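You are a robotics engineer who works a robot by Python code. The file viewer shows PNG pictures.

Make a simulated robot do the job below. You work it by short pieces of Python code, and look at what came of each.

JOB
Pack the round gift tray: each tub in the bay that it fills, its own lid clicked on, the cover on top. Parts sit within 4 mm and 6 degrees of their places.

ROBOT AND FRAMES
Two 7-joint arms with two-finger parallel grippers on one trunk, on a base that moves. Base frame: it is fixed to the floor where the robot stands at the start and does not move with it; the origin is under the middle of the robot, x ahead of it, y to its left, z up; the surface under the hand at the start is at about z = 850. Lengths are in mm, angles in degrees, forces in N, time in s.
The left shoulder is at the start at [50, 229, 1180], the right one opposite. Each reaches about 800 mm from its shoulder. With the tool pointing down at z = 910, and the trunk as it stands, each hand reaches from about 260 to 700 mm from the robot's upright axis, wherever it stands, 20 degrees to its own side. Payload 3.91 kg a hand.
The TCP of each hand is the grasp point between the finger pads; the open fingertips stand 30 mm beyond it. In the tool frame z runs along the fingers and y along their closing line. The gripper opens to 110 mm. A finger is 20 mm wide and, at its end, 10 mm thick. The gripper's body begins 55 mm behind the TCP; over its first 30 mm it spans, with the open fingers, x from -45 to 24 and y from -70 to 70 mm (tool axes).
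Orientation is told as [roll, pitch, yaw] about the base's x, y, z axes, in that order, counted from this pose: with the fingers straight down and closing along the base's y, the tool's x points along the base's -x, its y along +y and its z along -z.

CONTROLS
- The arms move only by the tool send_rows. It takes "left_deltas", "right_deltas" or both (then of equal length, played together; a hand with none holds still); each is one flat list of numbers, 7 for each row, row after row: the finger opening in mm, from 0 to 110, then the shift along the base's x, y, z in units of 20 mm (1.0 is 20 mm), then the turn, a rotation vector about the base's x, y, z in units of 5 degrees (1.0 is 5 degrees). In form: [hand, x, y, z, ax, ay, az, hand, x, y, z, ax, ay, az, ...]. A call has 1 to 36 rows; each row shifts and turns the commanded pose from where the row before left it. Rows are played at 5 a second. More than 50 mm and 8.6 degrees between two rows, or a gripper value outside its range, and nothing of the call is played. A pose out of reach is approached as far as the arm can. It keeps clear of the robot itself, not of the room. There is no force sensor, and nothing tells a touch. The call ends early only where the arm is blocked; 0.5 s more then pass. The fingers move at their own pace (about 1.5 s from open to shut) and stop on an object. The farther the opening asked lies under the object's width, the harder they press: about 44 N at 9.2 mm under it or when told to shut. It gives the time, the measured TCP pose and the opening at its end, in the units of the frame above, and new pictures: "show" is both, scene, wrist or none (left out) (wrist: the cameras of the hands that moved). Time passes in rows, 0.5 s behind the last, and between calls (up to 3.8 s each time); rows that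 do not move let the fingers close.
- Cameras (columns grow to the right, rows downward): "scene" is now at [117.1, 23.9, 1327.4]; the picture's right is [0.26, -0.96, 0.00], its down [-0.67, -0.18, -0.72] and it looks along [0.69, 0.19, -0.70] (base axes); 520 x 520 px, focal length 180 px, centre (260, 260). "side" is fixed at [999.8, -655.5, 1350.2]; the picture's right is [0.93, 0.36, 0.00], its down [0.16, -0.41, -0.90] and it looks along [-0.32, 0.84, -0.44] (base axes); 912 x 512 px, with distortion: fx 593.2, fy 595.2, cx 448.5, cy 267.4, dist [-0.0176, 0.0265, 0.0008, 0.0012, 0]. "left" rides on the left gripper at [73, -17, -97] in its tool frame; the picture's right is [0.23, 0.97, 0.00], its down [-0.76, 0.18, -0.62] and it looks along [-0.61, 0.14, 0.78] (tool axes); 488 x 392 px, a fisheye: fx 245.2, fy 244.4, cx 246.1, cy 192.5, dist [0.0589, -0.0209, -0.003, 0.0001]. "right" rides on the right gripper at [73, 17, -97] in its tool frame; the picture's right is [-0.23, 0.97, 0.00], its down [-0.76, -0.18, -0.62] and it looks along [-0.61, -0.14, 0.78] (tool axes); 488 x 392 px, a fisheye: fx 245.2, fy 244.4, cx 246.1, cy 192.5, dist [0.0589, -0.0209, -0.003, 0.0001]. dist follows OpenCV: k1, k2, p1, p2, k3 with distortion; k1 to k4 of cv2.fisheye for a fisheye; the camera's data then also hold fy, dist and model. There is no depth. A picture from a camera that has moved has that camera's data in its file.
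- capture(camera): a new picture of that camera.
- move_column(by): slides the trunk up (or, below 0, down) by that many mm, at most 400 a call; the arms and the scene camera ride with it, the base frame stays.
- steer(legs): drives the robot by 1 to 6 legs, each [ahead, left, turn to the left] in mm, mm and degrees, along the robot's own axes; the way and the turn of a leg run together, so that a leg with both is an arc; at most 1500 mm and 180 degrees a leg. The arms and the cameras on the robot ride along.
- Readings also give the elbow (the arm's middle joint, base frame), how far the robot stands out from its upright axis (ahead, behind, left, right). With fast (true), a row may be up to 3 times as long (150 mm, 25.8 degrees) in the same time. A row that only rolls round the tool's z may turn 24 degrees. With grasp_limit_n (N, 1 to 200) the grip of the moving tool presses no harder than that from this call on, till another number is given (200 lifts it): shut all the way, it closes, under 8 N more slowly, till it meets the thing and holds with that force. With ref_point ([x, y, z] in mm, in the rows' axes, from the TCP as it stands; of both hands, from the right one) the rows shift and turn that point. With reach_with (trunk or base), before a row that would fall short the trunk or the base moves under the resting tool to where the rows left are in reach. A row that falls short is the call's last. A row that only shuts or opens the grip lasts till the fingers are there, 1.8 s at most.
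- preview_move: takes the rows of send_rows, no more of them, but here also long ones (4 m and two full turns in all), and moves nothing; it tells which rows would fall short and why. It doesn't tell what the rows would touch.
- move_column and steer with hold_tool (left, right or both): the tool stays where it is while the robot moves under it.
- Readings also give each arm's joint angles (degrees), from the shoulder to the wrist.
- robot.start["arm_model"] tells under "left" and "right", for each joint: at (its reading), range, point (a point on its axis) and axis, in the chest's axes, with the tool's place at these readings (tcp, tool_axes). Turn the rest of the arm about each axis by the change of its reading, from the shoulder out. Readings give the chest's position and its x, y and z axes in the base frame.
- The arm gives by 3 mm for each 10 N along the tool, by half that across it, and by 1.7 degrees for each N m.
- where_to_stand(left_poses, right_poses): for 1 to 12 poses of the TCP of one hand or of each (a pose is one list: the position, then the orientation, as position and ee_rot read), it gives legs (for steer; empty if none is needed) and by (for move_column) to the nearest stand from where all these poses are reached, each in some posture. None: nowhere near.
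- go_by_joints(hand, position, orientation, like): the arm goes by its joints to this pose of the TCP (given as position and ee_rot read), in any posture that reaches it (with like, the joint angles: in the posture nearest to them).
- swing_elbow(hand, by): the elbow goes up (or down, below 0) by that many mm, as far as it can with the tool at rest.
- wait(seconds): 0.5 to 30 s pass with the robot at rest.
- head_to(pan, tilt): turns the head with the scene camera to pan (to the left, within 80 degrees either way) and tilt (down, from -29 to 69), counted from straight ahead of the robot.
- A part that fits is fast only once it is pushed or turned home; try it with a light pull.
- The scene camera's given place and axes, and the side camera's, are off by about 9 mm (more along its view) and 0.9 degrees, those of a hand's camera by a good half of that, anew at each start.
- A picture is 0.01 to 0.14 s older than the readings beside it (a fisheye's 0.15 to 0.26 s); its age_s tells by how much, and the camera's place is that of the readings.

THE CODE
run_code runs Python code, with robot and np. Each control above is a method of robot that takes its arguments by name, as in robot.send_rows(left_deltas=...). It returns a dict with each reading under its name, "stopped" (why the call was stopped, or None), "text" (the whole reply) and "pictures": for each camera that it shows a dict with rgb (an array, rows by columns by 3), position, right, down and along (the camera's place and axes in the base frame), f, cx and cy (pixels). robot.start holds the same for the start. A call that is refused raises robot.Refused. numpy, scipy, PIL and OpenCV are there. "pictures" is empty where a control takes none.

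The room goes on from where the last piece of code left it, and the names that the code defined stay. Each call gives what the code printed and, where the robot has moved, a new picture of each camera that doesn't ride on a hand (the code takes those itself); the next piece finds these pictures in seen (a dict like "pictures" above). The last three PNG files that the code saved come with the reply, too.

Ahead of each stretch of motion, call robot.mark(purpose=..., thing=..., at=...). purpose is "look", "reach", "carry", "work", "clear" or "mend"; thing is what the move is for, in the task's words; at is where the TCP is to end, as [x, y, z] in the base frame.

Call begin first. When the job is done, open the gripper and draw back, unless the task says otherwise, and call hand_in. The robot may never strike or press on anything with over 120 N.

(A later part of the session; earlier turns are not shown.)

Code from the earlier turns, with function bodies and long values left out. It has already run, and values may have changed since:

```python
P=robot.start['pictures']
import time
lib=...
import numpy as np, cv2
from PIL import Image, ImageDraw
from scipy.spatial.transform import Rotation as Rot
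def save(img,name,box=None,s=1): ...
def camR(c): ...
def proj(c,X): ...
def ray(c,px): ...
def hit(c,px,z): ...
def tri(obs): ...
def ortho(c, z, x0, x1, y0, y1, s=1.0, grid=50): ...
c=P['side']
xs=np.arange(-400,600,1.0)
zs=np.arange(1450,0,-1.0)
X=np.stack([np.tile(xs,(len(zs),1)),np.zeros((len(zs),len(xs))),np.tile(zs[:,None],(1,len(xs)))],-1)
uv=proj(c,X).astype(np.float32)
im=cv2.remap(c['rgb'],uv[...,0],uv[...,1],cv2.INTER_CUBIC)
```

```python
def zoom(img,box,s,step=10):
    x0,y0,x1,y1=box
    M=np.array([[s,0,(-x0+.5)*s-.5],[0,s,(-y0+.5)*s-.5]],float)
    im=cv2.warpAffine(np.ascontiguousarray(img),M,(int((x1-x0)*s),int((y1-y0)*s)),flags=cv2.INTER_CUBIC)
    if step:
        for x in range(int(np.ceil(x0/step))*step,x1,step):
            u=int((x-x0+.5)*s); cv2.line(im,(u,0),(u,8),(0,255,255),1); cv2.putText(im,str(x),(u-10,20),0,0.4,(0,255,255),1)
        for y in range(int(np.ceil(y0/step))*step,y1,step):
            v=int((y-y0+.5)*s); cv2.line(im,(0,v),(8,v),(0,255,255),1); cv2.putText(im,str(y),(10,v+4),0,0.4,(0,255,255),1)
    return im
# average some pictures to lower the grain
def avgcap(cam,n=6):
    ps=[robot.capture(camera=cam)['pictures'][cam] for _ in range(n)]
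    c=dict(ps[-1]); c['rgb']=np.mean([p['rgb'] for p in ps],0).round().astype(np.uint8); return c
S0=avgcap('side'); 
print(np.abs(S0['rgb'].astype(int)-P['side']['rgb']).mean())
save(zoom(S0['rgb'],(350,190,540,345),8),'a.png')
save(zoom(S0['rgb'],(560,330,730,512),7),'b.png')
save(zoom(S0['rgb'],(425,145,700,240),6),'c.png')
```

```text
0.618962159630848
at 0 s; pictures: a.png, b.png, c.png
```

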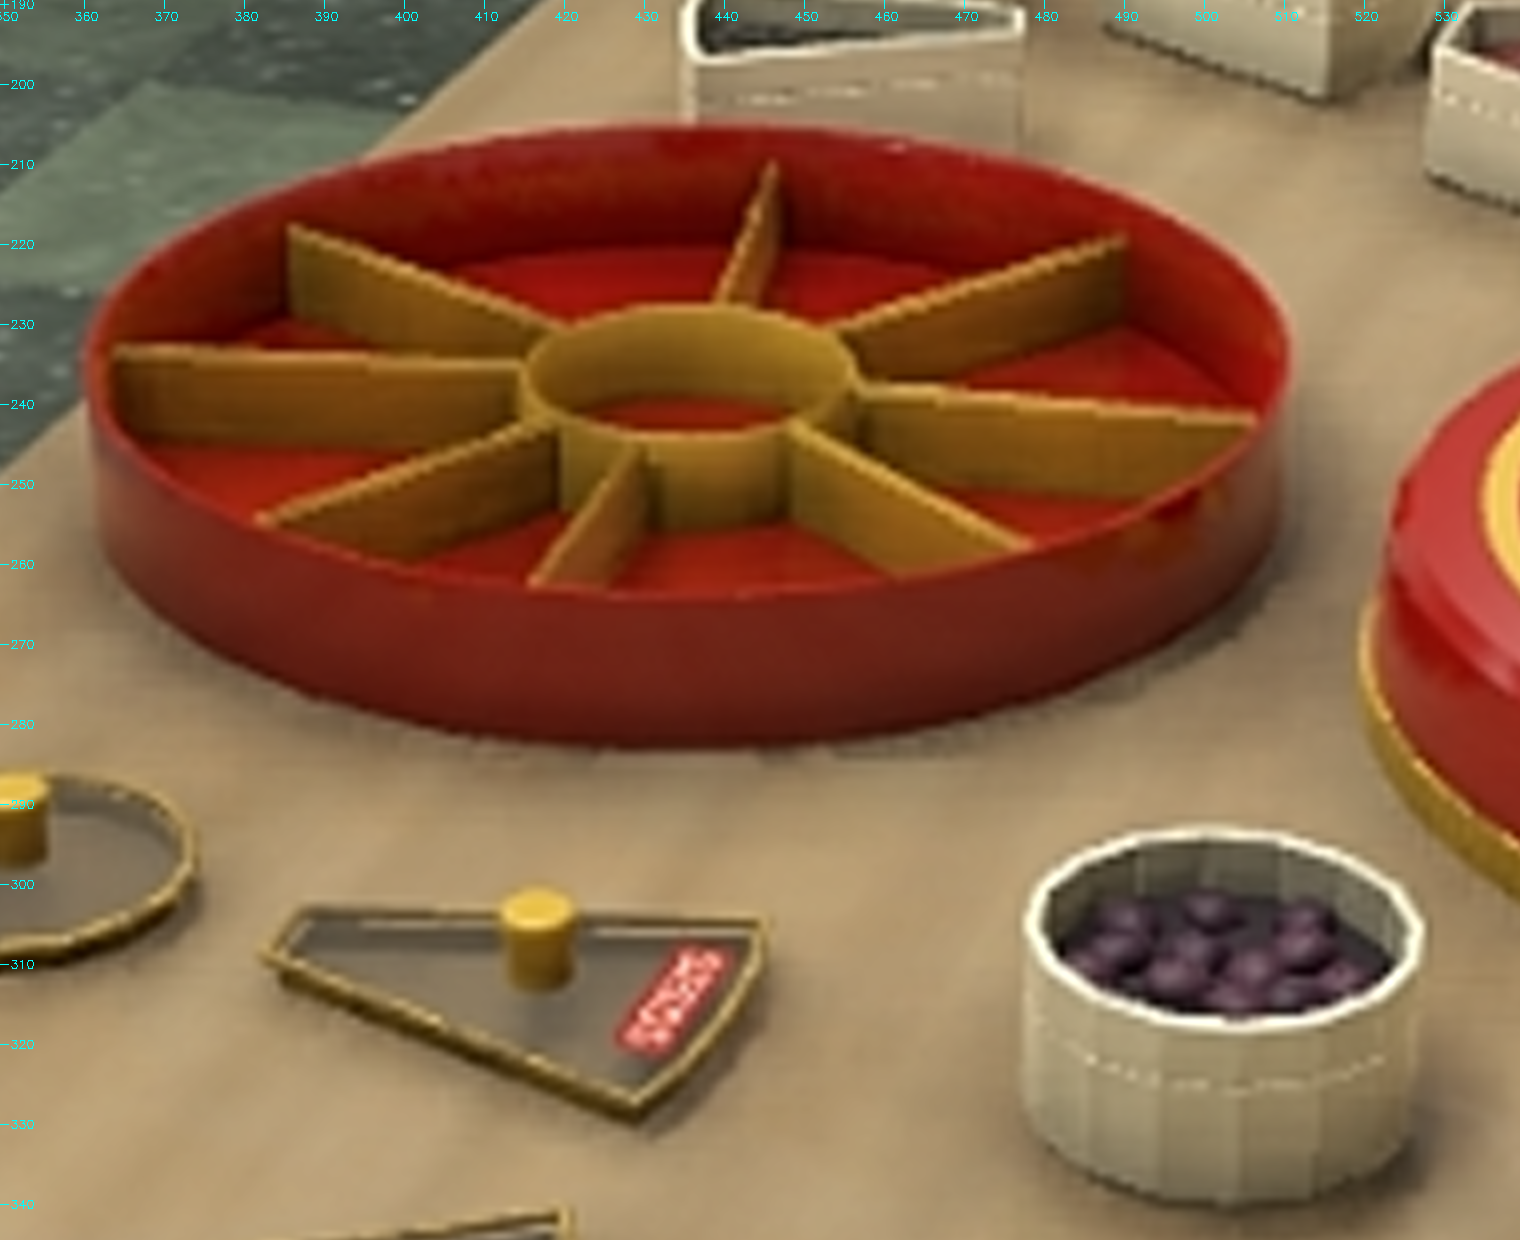

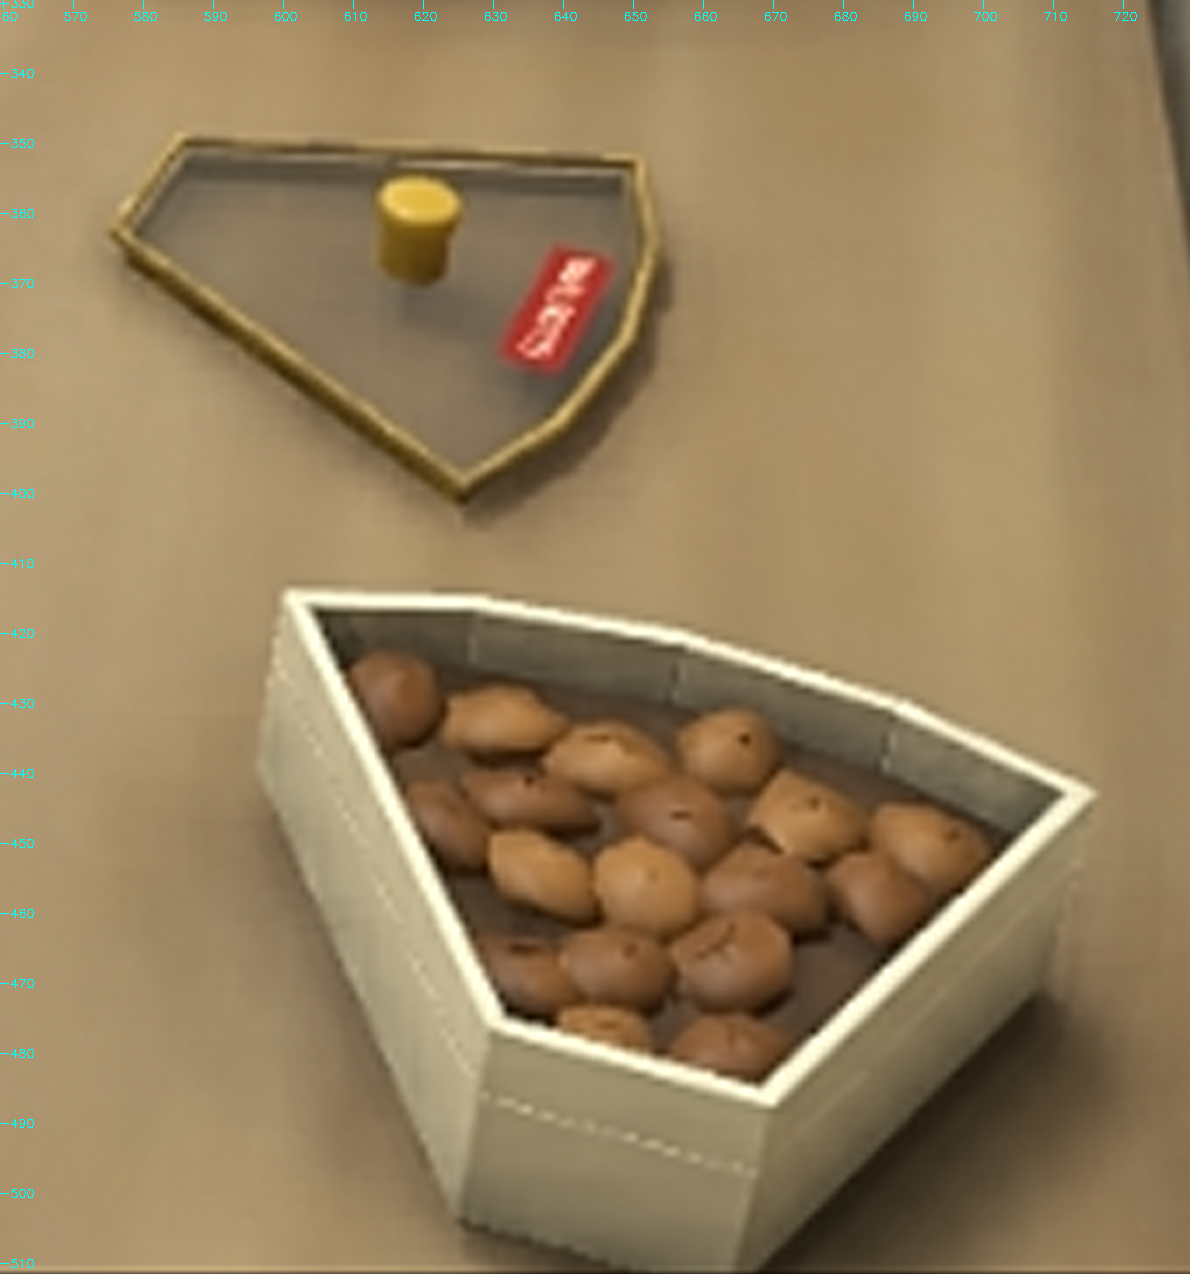

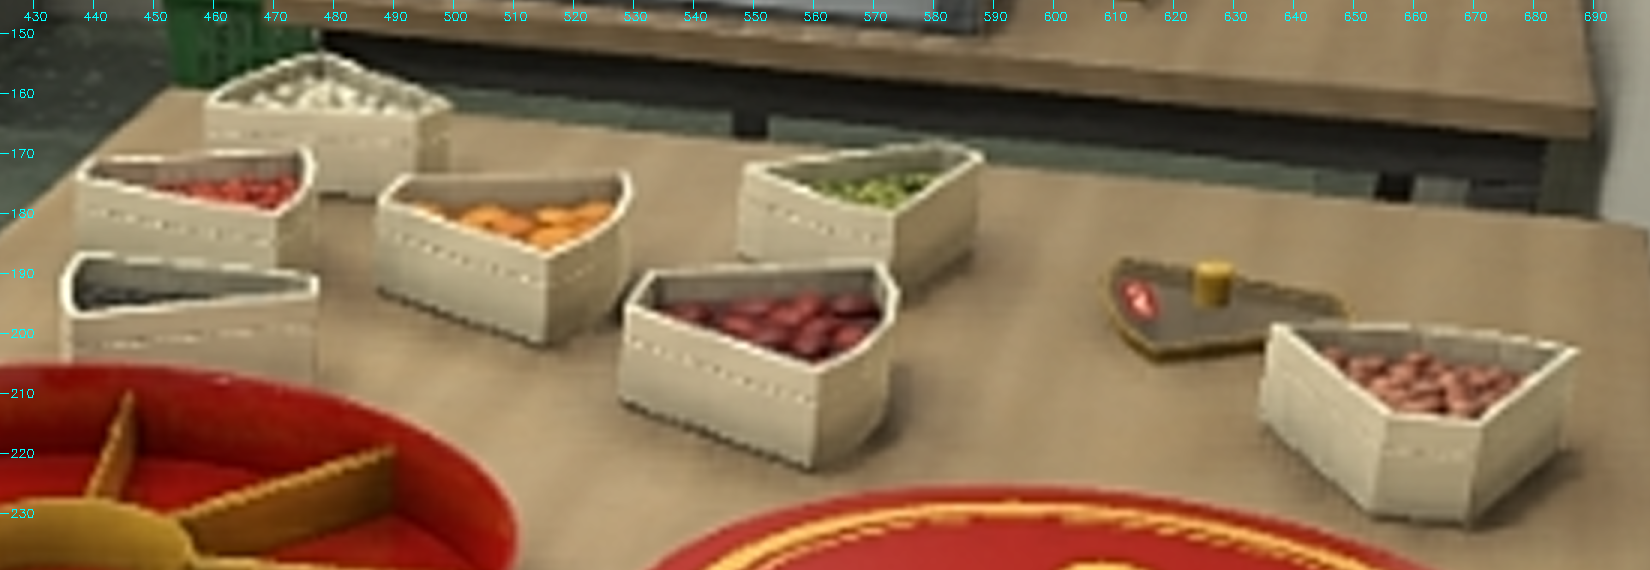

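```python
def height(c,pb,pt,z0=850):
    B=hit(c,pb,z0); zs=np.arange(z0-20,z0+120,0.1)
    e=np.linalg.norm(proj(c,np.c_[np.full_like(zs,B[0]),np.full_like(zs,B[1]),zs])-np.array(pt),axis=1)
    return B.round(1), round(zs[e.argmin()]-z0,1), round(e.min(),2)
def zp(box,s,u,v): return (box[0]+(u+.5)/s-.5, box[1]+(v+.5)/s-.5)
bA=(350,190,540,345);bB=(560,330,730,512);bC=(425,145,700,240)
c=S0
print('round tub',height(c,zp(bA,8,1228,1203),zp(bA,8,1236,1030)))
print('round tub fill line',height(c,zp(bA,8,1228,1203),zp(bA,8,1233,1087)))
print('tray',height(c,zp(bA,8,690,749),zp(bA,8,690,600)))
print('walnut',height(c,zp(bB,7,459,1220),zp(bB,7,494,1026)))
print('walnut line',height(c,zp(bB,7,459,1220),zp(bB,7,481,1096)))
print('walnut2',height(c,zp(bB,7,256,766),zp(bB,7,284,591)))
print('dates',height(c,zp(bC,6,812,468),zp(bC,6,816,370)))
print('divider',height(c,zp(bA,8,292,316),zp(bA,8,290,228),854))
print('divider',height(c,zp(bA,8,1125,325),zp(bA,8,1126,235),854))
print('hub',height(c,zp(bA,8,690,528),zp(bA,8,690,438),854))
print('wall inner',height(c,zp(bA,8,690,246),zp(bA,8,690,126),854))
print('knob',height(c,zp(bB,7,414,285),zp(bB,7,420,226),858))
for p in [(284,591),(472,596),(684,632),(905,703),(1099,793),(772,1108),(494,1026)]: print(hit(c,zp(bB,7,*p),895).round(1))
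for p in [(180,133),(642,156),(660,240),(634,343),(561,422),(461,492),(108,233)]: print(hit(c,zp(bB,7,*p),858).round(1))
print('knob dia',hit(c,zp(bB,7,378,200),876),hit(c,zp(bB,7,461,202),876))
print('tray rim',hit(c,zp(bA,8,84,365),890),hit(c,zp(bA,8,1293,350),890),hit(c,zp(bA,8,690,600),890),hit(c,zp(bA,8,690,122),890))
```

```text
round tub (array([805.7,  90.3, 850. ]), np.float64(38.4), np.float64(0.04))
round tub fill line (array([805.7,  90.3, 850. ]), np.float64(25.9), np.float64(0.07))
tray (array([640. , 226.5, 850. ]), np.float64(37.4), np.float64(0.2))
walnut (array([1013.6, -166.4,  850. ]), np.float64(39.4), np.float64(0.04))
walnut line (array([1013.6, -166.4,  850. ]), np.float64(25.4), np.float64(0.07))
walnut2 (array([970.6, -78.2, 850. ]), np.float64(38.2), np.float64(0.43))
dates (array([792.3, 597.9, 850. ]), np.float64(38.8), np.float64(0.77))
divider (array([446.9, 415.6, 854. ]), np.float64(25.6), np.float64(0.29))
divider (array([661.2, 490.1, 854. ]), np.float64(26.1), np.float64(0.25))
hub (array([599.2, 327.9, 854. ]), np.float64(24.2), np.float64(0.12))
wall inner (array([529.3, 501.8, 854. ]), np.float64(35.8), np.float64(0.15))
knob (array([980.5,  61.9, 858. ]), np.float64(14.0), np.float64(0.44))
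[971.5 -86.6 895. ]
[1000.8  -76.8  895. ]
[1034.1  -73.7  895. ]
[1068.1  -78.8  895. ]
[1096.6  -89.6  895. ]
[1051.7 -174.1  895. ]
[1013.4 -172.3  895. ]
[928.3  99.2 858. ]
[1019.8  124.9  858. ]
[1025.3   95.1  858. ]
[1022.7   57.7  858. ]
[1011.5   27.2  858. ]
[ 9.96e+02 -7.00e-01  8.58e+02]
[920.5  57.9 858. ]
knob dia [971.31870875  61.89966853 876.        ] [986.73356812  67.02305099 876.        ]
tray rim [452.85415641 291.3487997  890.        ] [729.56661588 406.47560055 890.        ] [642.32837919 221.64474978 890.        ] [528.56574155 504.42308141 890.        ]
at 0 s; pictures: none, as the robot has not moved
```

```python
C0=avgcap('scene'); L0=avgcap('left'); R0=avgcap('right')
save(ortho(C0,0,-200,1400,-1400,1800,0.45,100),'a.png')
save(zoom(S0['rgb'],(0,180,300,512),4,20),'b.png')
def hitp(c,px,ax,val):
    d=ray(c,px); p=np.array(c['position']); return p+d*((val-p[ax])/d[ax])
for nm,p in [('Lhip plate',(121,238)),('Lhip',(136,252)),('Lthigh',(174,307)),('Lthigh2',(206,374)),('Rknee',(153,500)),('pelvis front',(96,290))]:
    print(nm,[hitp(S0,p,0,x).round(0) for x in (0,50,100,150,200,250)])
for p in [(30,256),(404,330),(361,209)]: print(hit(C0,p,850).round(0))
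for p in [(112,459),(453,159),(699,182)]: print(hit(S0,p,850).round(0))
```

```text
Lhip plate [array([  0., 128., 881.]), array([ 50.,  89., 905.]), array([100.,  49., 928.]), array([150.,  10., 951.]), array([200., -29., 975.]), array([250., -68., 998.])]
Lhip [array([  0., 153., 839.]), array([ 50., 113., 865.]), array([100.,  72., 890.]), array([150.,  32., 916.]), array([200.,  -8., 941.]), array([250., -49., 967.])]
Lthigh [array([  0., 214., 676.]), array([ 50., 171., 709.]), array([100., 127., 743.]), array([150.,  84., 777.]), array([200.,  40., 811.]), array([250.,  -3., 844.])]
Lthigh2 [array([  0., 262., 457.]), array([ 50., 216., 501.]), array([100., 171., 546.]), array([150., 125., 591.]), array([200.,  79., 636.]), array([250.,  33., 680.])]
Rknee [array([  0.,  33., 257.]), array([ 50.,  -1., 311.]), array([100., -36., 366.]), array([150., -70., 421.]), array([ 200., -105.,  475.]), array([ 250., -139.,  530.])]
pelvis front [array([  0.,  46., 805.]), array([ 50.,  11., 832.]), array([100., -24., 859.]), array([150., -59., 886.]), array([200., -95., 914.]), array([ 250., -130.,  941.])]
[ 376. 1019.  850.]
[ 429. -296.  850.]
[1106. -266.  850.]
[ 452. -311.  850.]
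[387. 995. 850.]
[1086. 1024.  850.]
at 0 s; pictures: a.png, b.png
```

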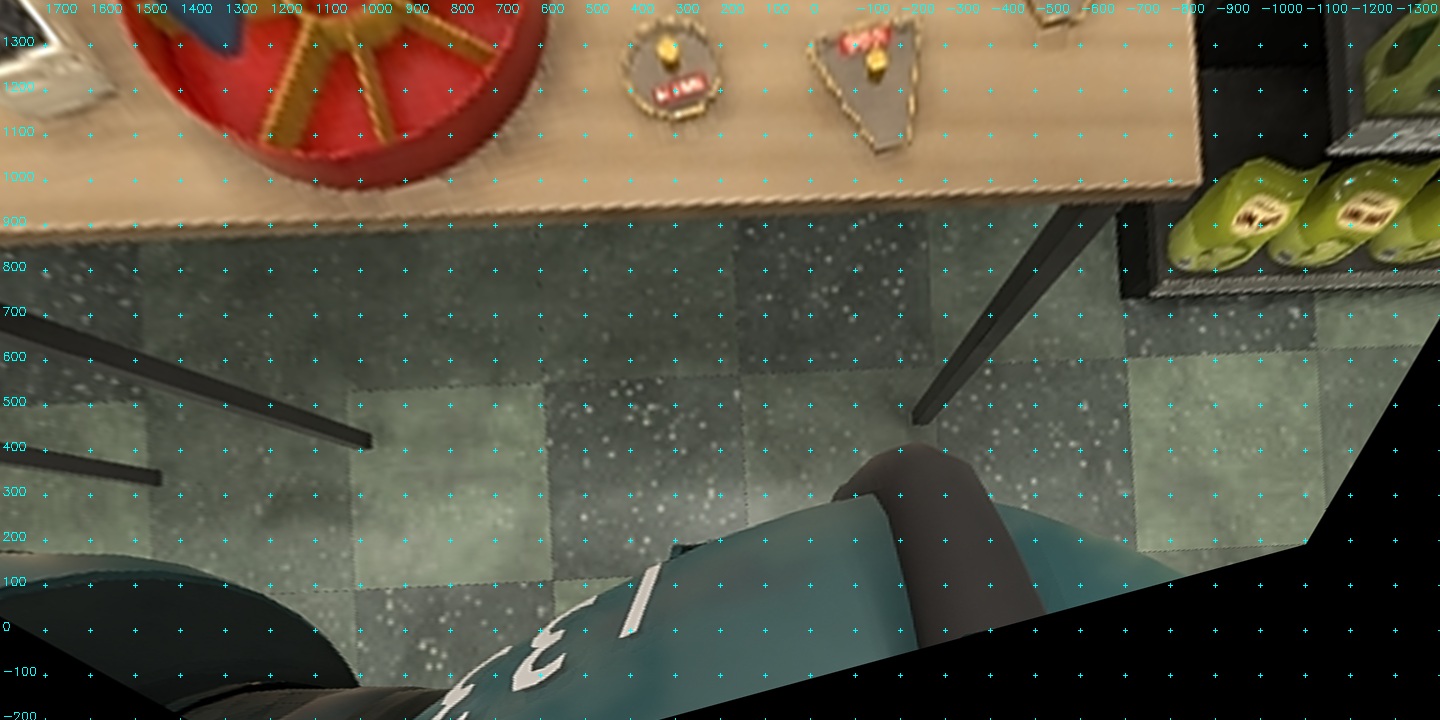

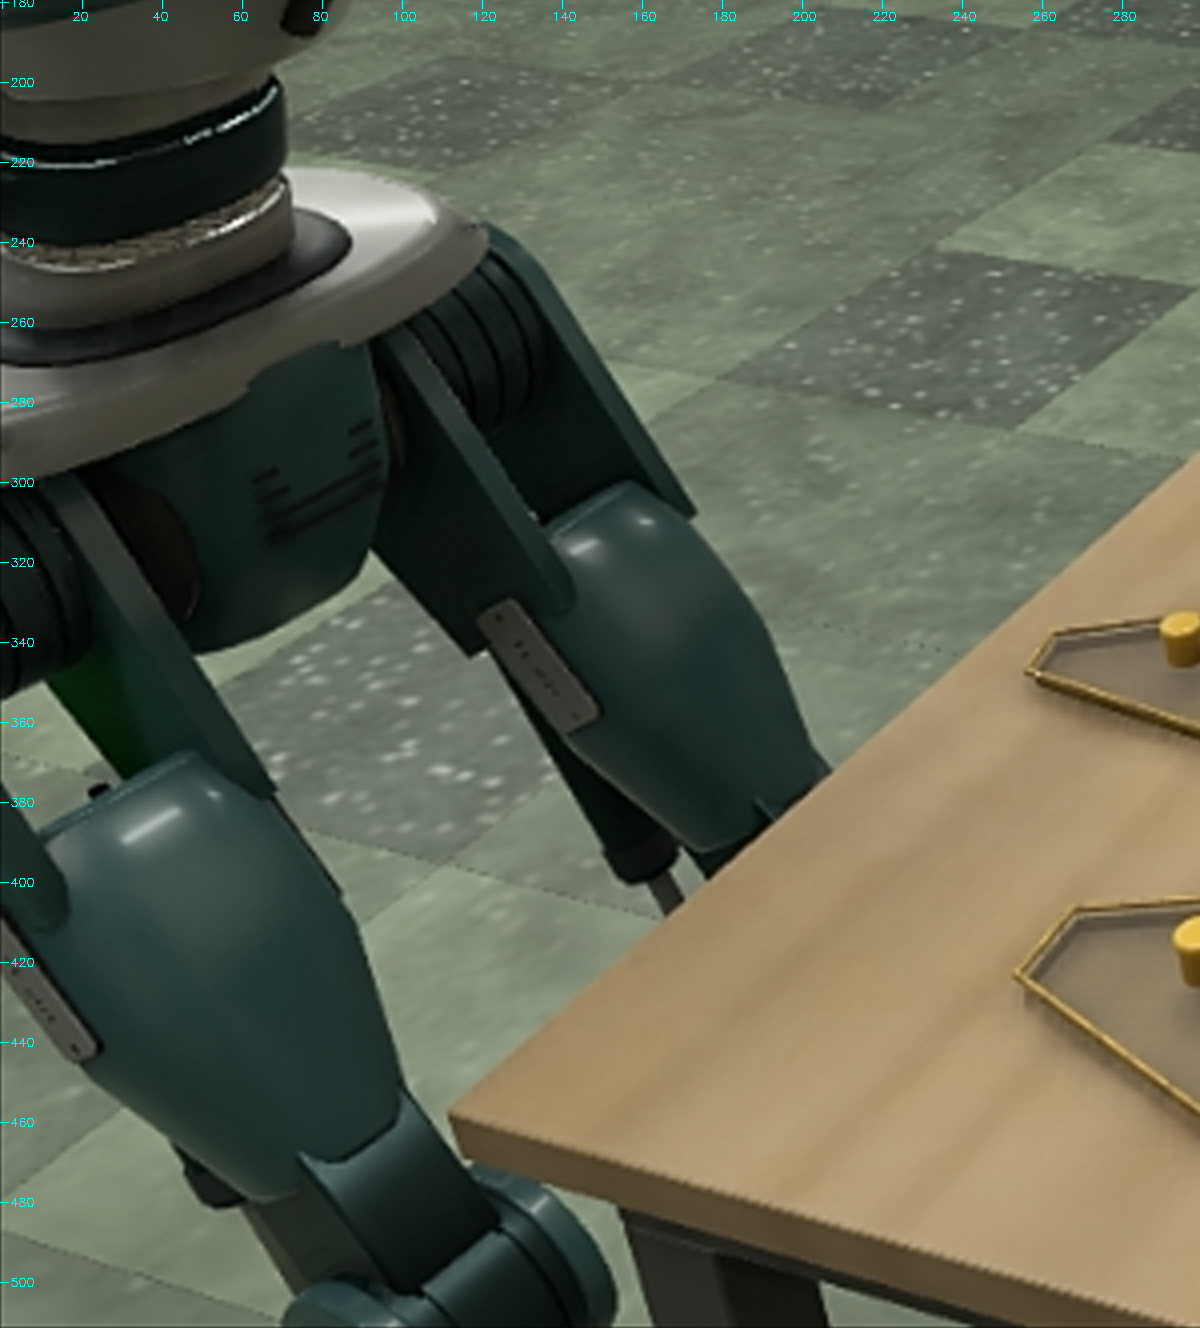

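```python
for nm,kw in [('a',dict(left_poses=[[850,600,900,0,0,0]],right_poses=[[850,150,900,0,0,0]])),
              ('b',dict(left_poses=[[800,600,900,0,0,0]],right_poses=[[800,150,900,0,0,0]])),
              ('c',dict(left_poses=[[900,600,900,0,0,0]],right_poses=[[900,150,900,0,0,0]])),
              ('d',dict(left_poses=[[700,600,900,0,0,0]],right_poses=[[700,150,900,0,0,0]])),
              ('e',dict(left_poses=[[600,229,900,0,0,0]])),
              ('f',dict(left_poses=[[700,229,900,0,0,0]])),
              ('g',dict(left_poses=[[950,600,900,0,-30,0]],right_poses=[[950,150,900,0,-30,0]])),
              ('h',dict(right_poses=[[1030,-120,910,0,-30,0]])),
              ('i',dict(left_poses=[[1010,690,910,0,-30,0]])),
              ]:
    t=time.time(); r=robot.where_to_stand(**kw); print(nm,r['legs'],r['by'],round(time.time()-t,1))
lib2=r'''
AM=robot.start['arm_model']
R0T=np.diag([-1.,1,-1])
def rpy2R(rpy): return Rot.from_euler('xyz',rpy,degrees=True).as_matrix()@R0T
def R2rpy(R): return Rot.from_matrix(R@R0T).as_euler('xyz',degrees=True)
def Rz(a): return Rot.from_euler('z',a,degrees=True).as_matrix()
def _rod(a,t):
    K=np.array([[0,-a[2],a[1]],[a[2],0,-a[0]],[-a[1],a[0],0]]); return np.eye(3)+np.sin(t)*K+(1-np.cos(t))*K@K
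_A={h:dict(at=np.array(AM[h]['at']),pt=np.array(AM[h]['point']),ax=np.array(AM[h]['axis'])/np.linalg.norm(AM[h]['axis'],axis=1)[:,None],tcp=np.array(AM[h]['tcp']),ta=np.array(AM[h]['tool_axes']).T,rng=np.array(AM[h]['range'])) for h in('left','right')}
def fk(h,q,full=False):
    m=_A[h]; R=np.eye(3); t=np.zeros(3); pts=[]; axs=[]
    for i in range(7):
        p=R@m['pt'][i]+t; a=R@m['ax'][i]; pts.append(p); axs.append(a)
        Ri=_rod(a,np.radians(q[i]-m['at'][i])); R=Ri@R; t=Ri@(t-p)+p
    P=R@m['tcp']+t; RR=R@m['ta']
    return (P,RR,np.array(pts),np.array(axs)) if full else (P,RR)
def ik(h,p,R,q0,it=60,margin=2):
    m=_A[h]; q=np.array(q0,float)
    for k in range(it):
        P,RR,pts,axs=fk(h,q,True)
        e=np.r_[p-P,200*Rot.from_matrix(R@RR.T).as_rotvec()]
        if np.linalg.norm(e)<0.05: break
        J=np.r_[np.cross(axs,P-pts).T,200*axs.T]
        free=np.ones(7,bool)
        for _ in range(3):
            Jf=J*free; dq=np.degrees(Jf.T@np.linalg.solve(Jf@Jf.T+100*np.eye(6),e))
            bad=((q<=m['rng'][:,0]+margin+1e-6)&(dq<0))|((q>=m['rng'][:,1]-margin-1e-6)&(dq>0))
            if not (bad&free).any(): break
            free&=~bad
        dq*=min(1,15/max(np.abs(dq).max(),1e-9))
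        q=np.clip(q+dq,m['rng'][:,0]+margin,m['rng'][:,1]-margin)
    return q,np.linalg.norm(e)
def tochest(st,p,R):
    # st = x,y,heading,chest z
    B=Rz(st[2]); return B.T@(np.array(p,float)-[st[0],st[1],st[3]]),B.T@R
'''
open('lib2.py','w').write(lib2); exec(lib2)
for h in ('left','right'):
    print(fk(h,robot.start[h+'_joint angles']))
    for y in (-170,-120,-90,-60,0,60,90,120,170):
        p,R=tochest((0,0,0,1180),[450,229*(1 if h=='left' else -1),920],rpy2R([0,0,y]))
        q,e=ik(h,p,R,robot.start[h+'_joint angles'],200); print(h,y,q.round(0),round(e,1))
```

```text
a [[300.0, 150.0, 0.0]] -100.0 0.4
b [[300.0, 150.0, 0.0]] -100.0 0.4
c None None 0.4
d [[225.0, 150.0, 0.0]] 0.0 0.5
e [[75.0, 0.0, 0.0]] 0.0 0.2
f [[225.0, 0.0, 0.0]] 0.0 0.3
g [[300.0, 150.0, 0.0]] -100.0 0.5
h [[225.0, 0.0, 0.0], [0.0, 0.0, 60.0]] -100.0 0.4
i [[225.0, 525.0, 0.0], [0.0, 0.0, -60.0]] -200.0 0.6
(array([317.73771479, 269.21241617, -27.46572296]), array([[-1.00000004e+00,  4.69284602e-05, -4.08193079e-04],
       [ 4.75023534e-05,  9.99998407e-01, -1.99558778e-03],
       [ 4.07778998e-04, -1.99572717e-03, -9.99998291e-01]]))
left -170 [ -47.  145.    7.  116. -162.  -10. -170.] 180.2
left -120 [ -49.  145.    7.  122. -154.    8. -170.] 101.6
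left -90 [ -55.  145.   25.  123. -114.   37. -170.] 77.2
left -60 [ -64.  141.   42.  111.  -89.   55. -170.] 32.4
left 0 [ -61.  144.   37.  104.  -72.   52. -129.] 0.0
left 60 [-60. 145.  34. 104. -70.  51. -70.] 0.0
left 90 [-60. 145.  34. 104. -70.  51. -40.] 0.0
left 120 [-60. 145.  34. 104. -70.  50. -10.] 0.0
left 170 [-60. 145.  34. 104. -70.  50.  40.] 0.0
(array([413.88698761, -44.46500277,  19.36642889]), array([[-9.99999739e-01, -6.65122870e-04,  3.59975633e-04],
       [-6.65498681e-04,  9.99999299e-01, -9.89139692e-04],
       [-3.59327458e-04, -9.89398951e-04, -9.99999471e-01]]))
right -170 [ 101.   48. -117.  104.  -88.   70.   44.] 0.0
right -120 [  97.   49. -112.  104.  -90.   73.   -6.] 0.0
right -90 [  95.   49. -109.  104.  -91.   74.  -36.] 0.0
right -60 [  93.   50. -106.  104.  -92.   76.  -66.] 0.0
right 0 [  88.   51. -101.  104.  -94.   79. -126.] 0.0
right 60 [ 122.   41. -144.  110.  -87.   54. -170.] 55.5
right 90 [ 119.   34. -145.  121. -109.   49. -170.] 80.5
right 120 [ 116.   29. -145.  126. -128.   53. -170.] 130.7
right 170 [ 128.    2. -145.  138. -128.   54. -170.] 226.8
at 0 s; pictures: scene, side
```

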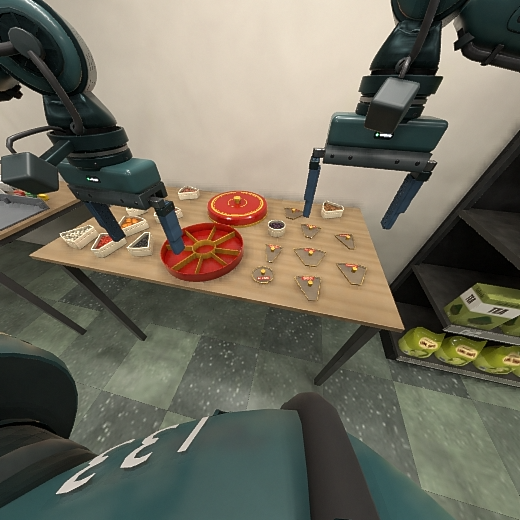

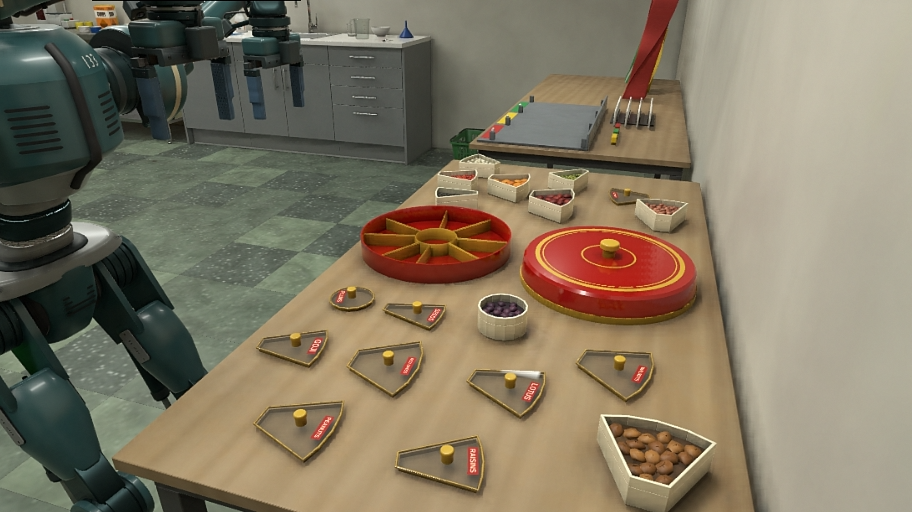

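```python
ims=[ortho(c,879.5,410,750,205,545,2.3) for c in (S0,R0,L0,C0)]
save(np.vstack([np.hstack(ims[:2]),np.hstack(ims[2:])]),'a.png')
ims=[ortho(c,888,400,1100,540,1020,1.6) for c in (S0,C0)]
save(np.hstack(ims),'b.png')
save(ortho(L0,888,400,800,540,1020,2),'c.png')
```

```text
at 0 s; pictures: a.png, b.png, c.png
```

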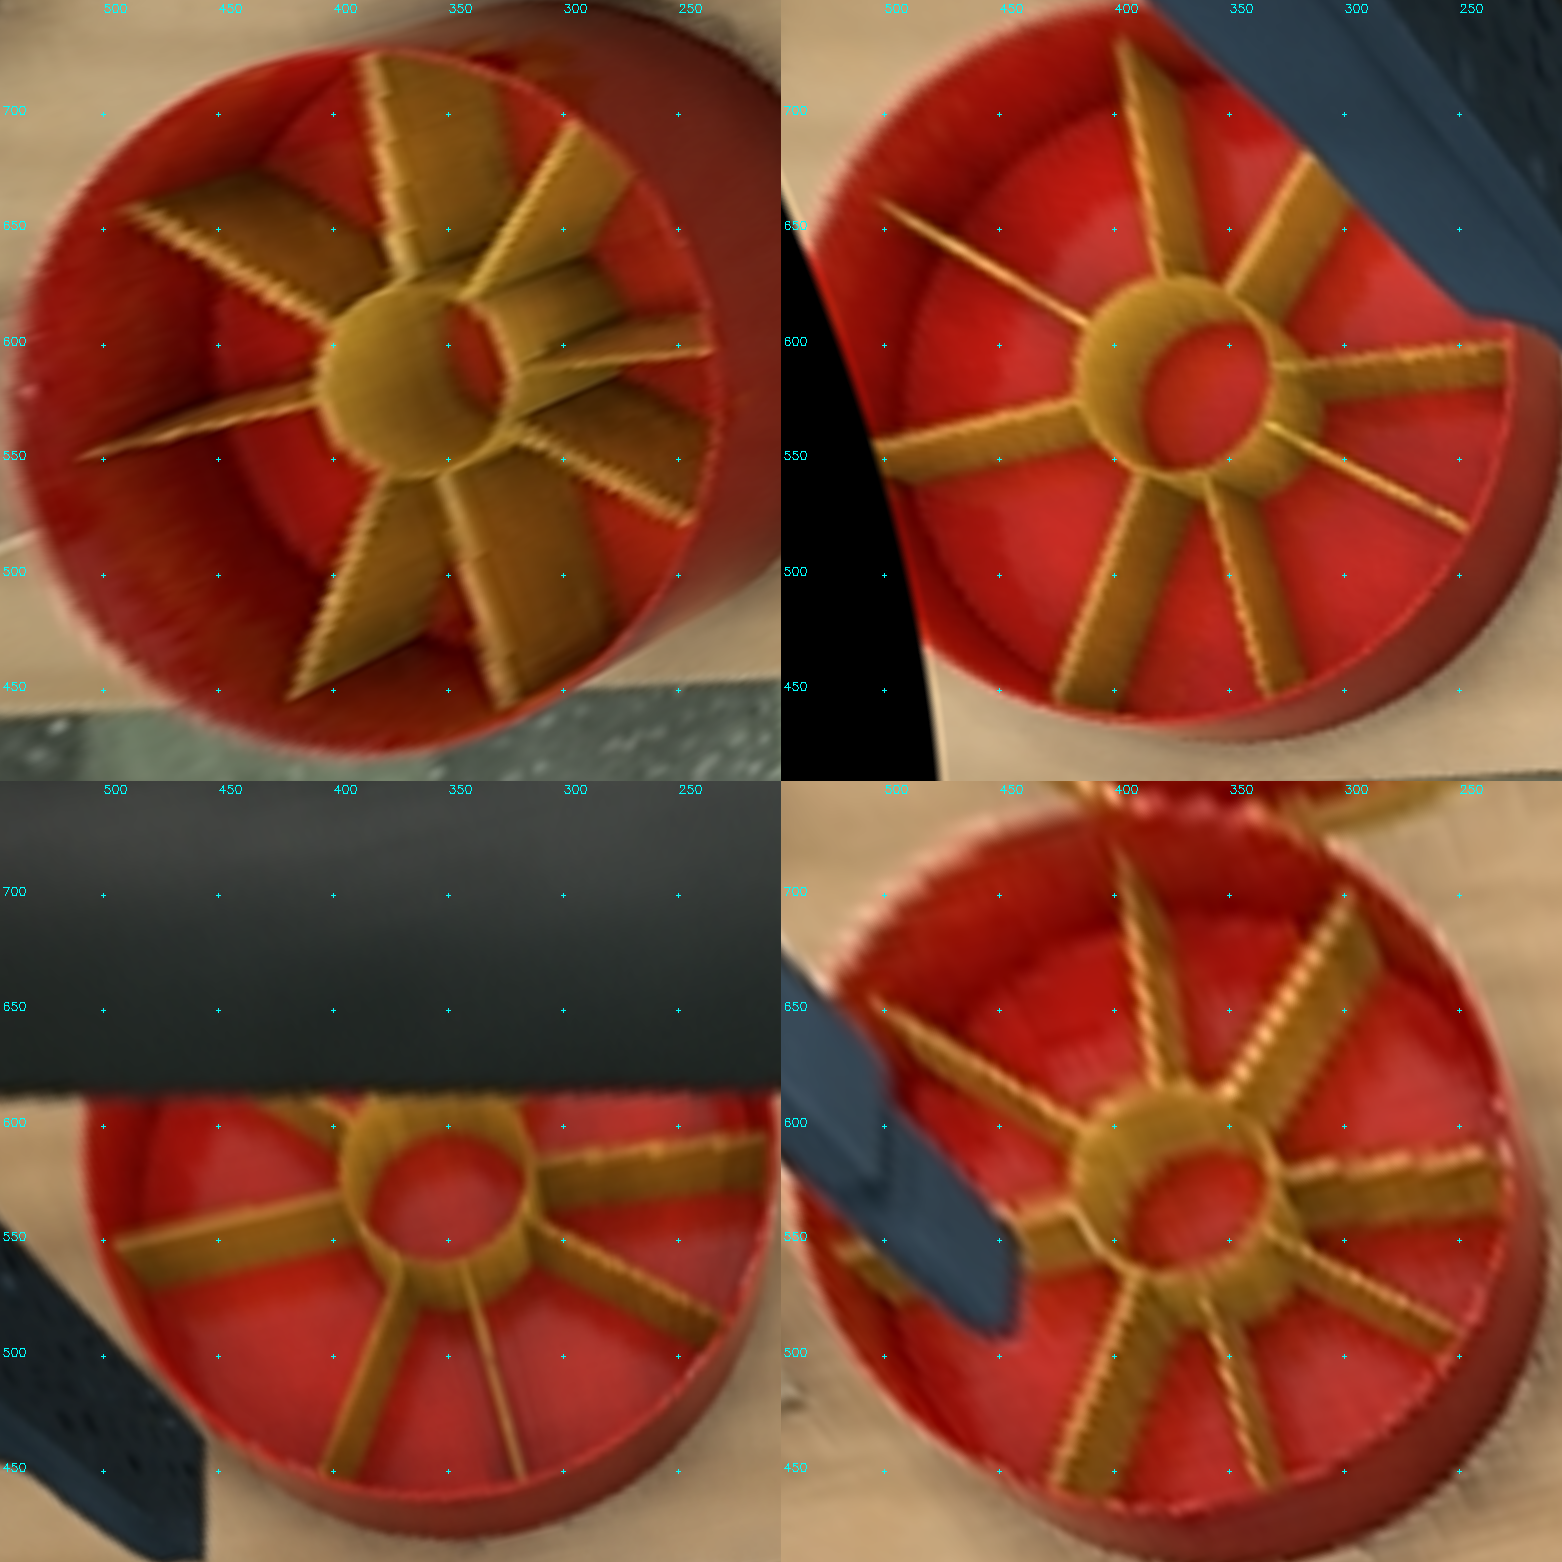

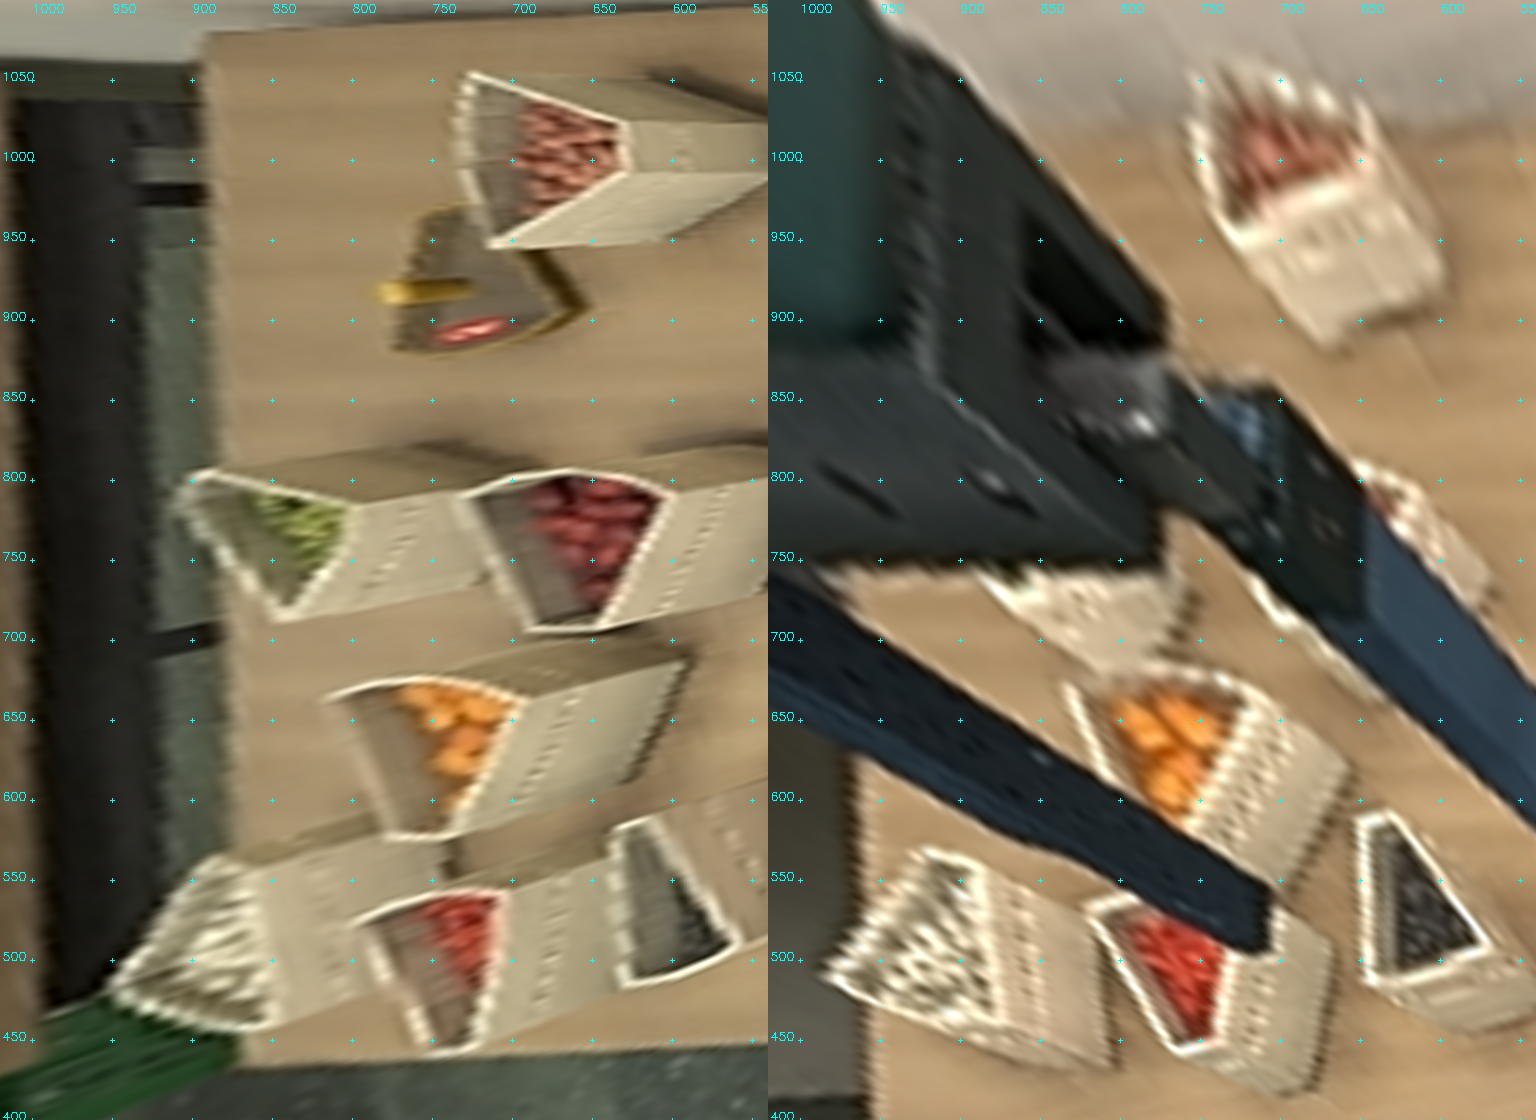

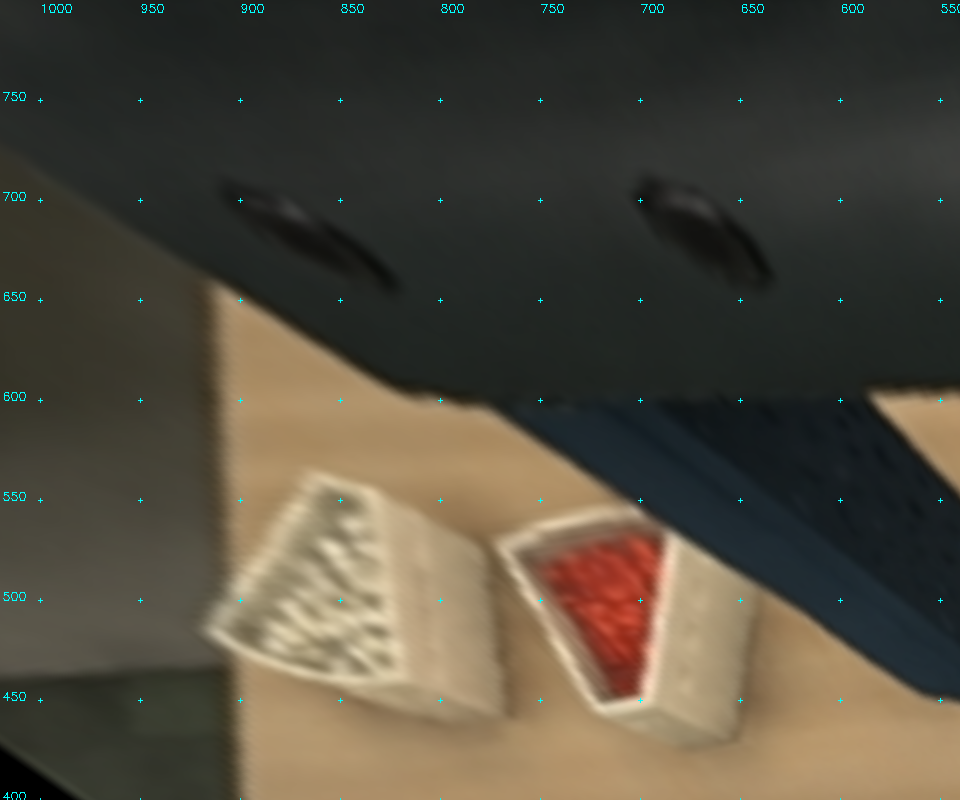

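```python
def draw(c,box,s,polys,step=20,img=None):
    im=zoom(c['rgb'] if img is None else img,box,s,step)
    for pts,col in polys:
        pts=np.asarray(pts,float)
        if len(pts)>1:
            t=np.linspace(0,1,8)[:,None]; pts=np.vstack([a*(1-t)+b*t for a,b in zip(pts[:-1],pts[1:])])
        uv=(proj(c,pts)-np.array(box[:2])+.5)*s-.5
        if np.abs(uv).max()>2e4: continue
        if len(pts)==1: cv2.circle(im,tuple(int(round(x*16)) for x in uv[0]),40,col,1,cv2.LINE_AA,4)
        else: cv2.polylines(im,[np.round(uv*16).astype(np.int32)],False,col,1,cv2.LINE_AA,4)
    return im
def fingers(p,R,w):
    out=[]
    for sg in (1,-1):
        y0=sg*w/2; y1=sg*(w/2+10)
        out.append(np.array([[10,y0,-50],[10,y0,30],[-10,y0,30],[-10,y0,-50]])@R.T+p)
        out.append(np.array([[10,y0,30],[10,y1,30],[10,y1,5]])@R.T+p)
    return out
st=robot.start
for h,c,n in (('left',L0,'a.png'),('right',R0,'b.png')):
    p=np.array(st[h+'_position']); R=rpy2R(st[h+'_ee_rot'])
    print(h,R.T@(c['position']-p),(camR(c)@R).round(4), c['position'])
    save(draw(c,(40,90,470,300),3.7,[(f,(255,255,0)) for f in fingers(p,R,110)]),n)
r=robot.capture(camera='left'); print(r['text']); print(r.keys())
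```

```text
left [ 72.8 -17.2 -98.5] [[ 0.2275  0.9738  0.0018]
 [-0.7615  0.1791 -0.6229]
 [-0.6069  0.1403  0.7823]] [ 243.8  252.3 1249.5]
right [ 73.16172119  17.87204002 -97.22783931] [[-2.257e-01  9.742e-01  4.000e-04]
 [-7.629e-01 -1.765e-01 -6.219e-01]
 [-6.058e-01 -1.407e-01  7.831e-01]] [ 341.1  -27.1 1296.7]
taken
dict_keys(['stopped', 'text', 'taken', 'pictures'])
at 0 s; pictures: a.png, b.png
```

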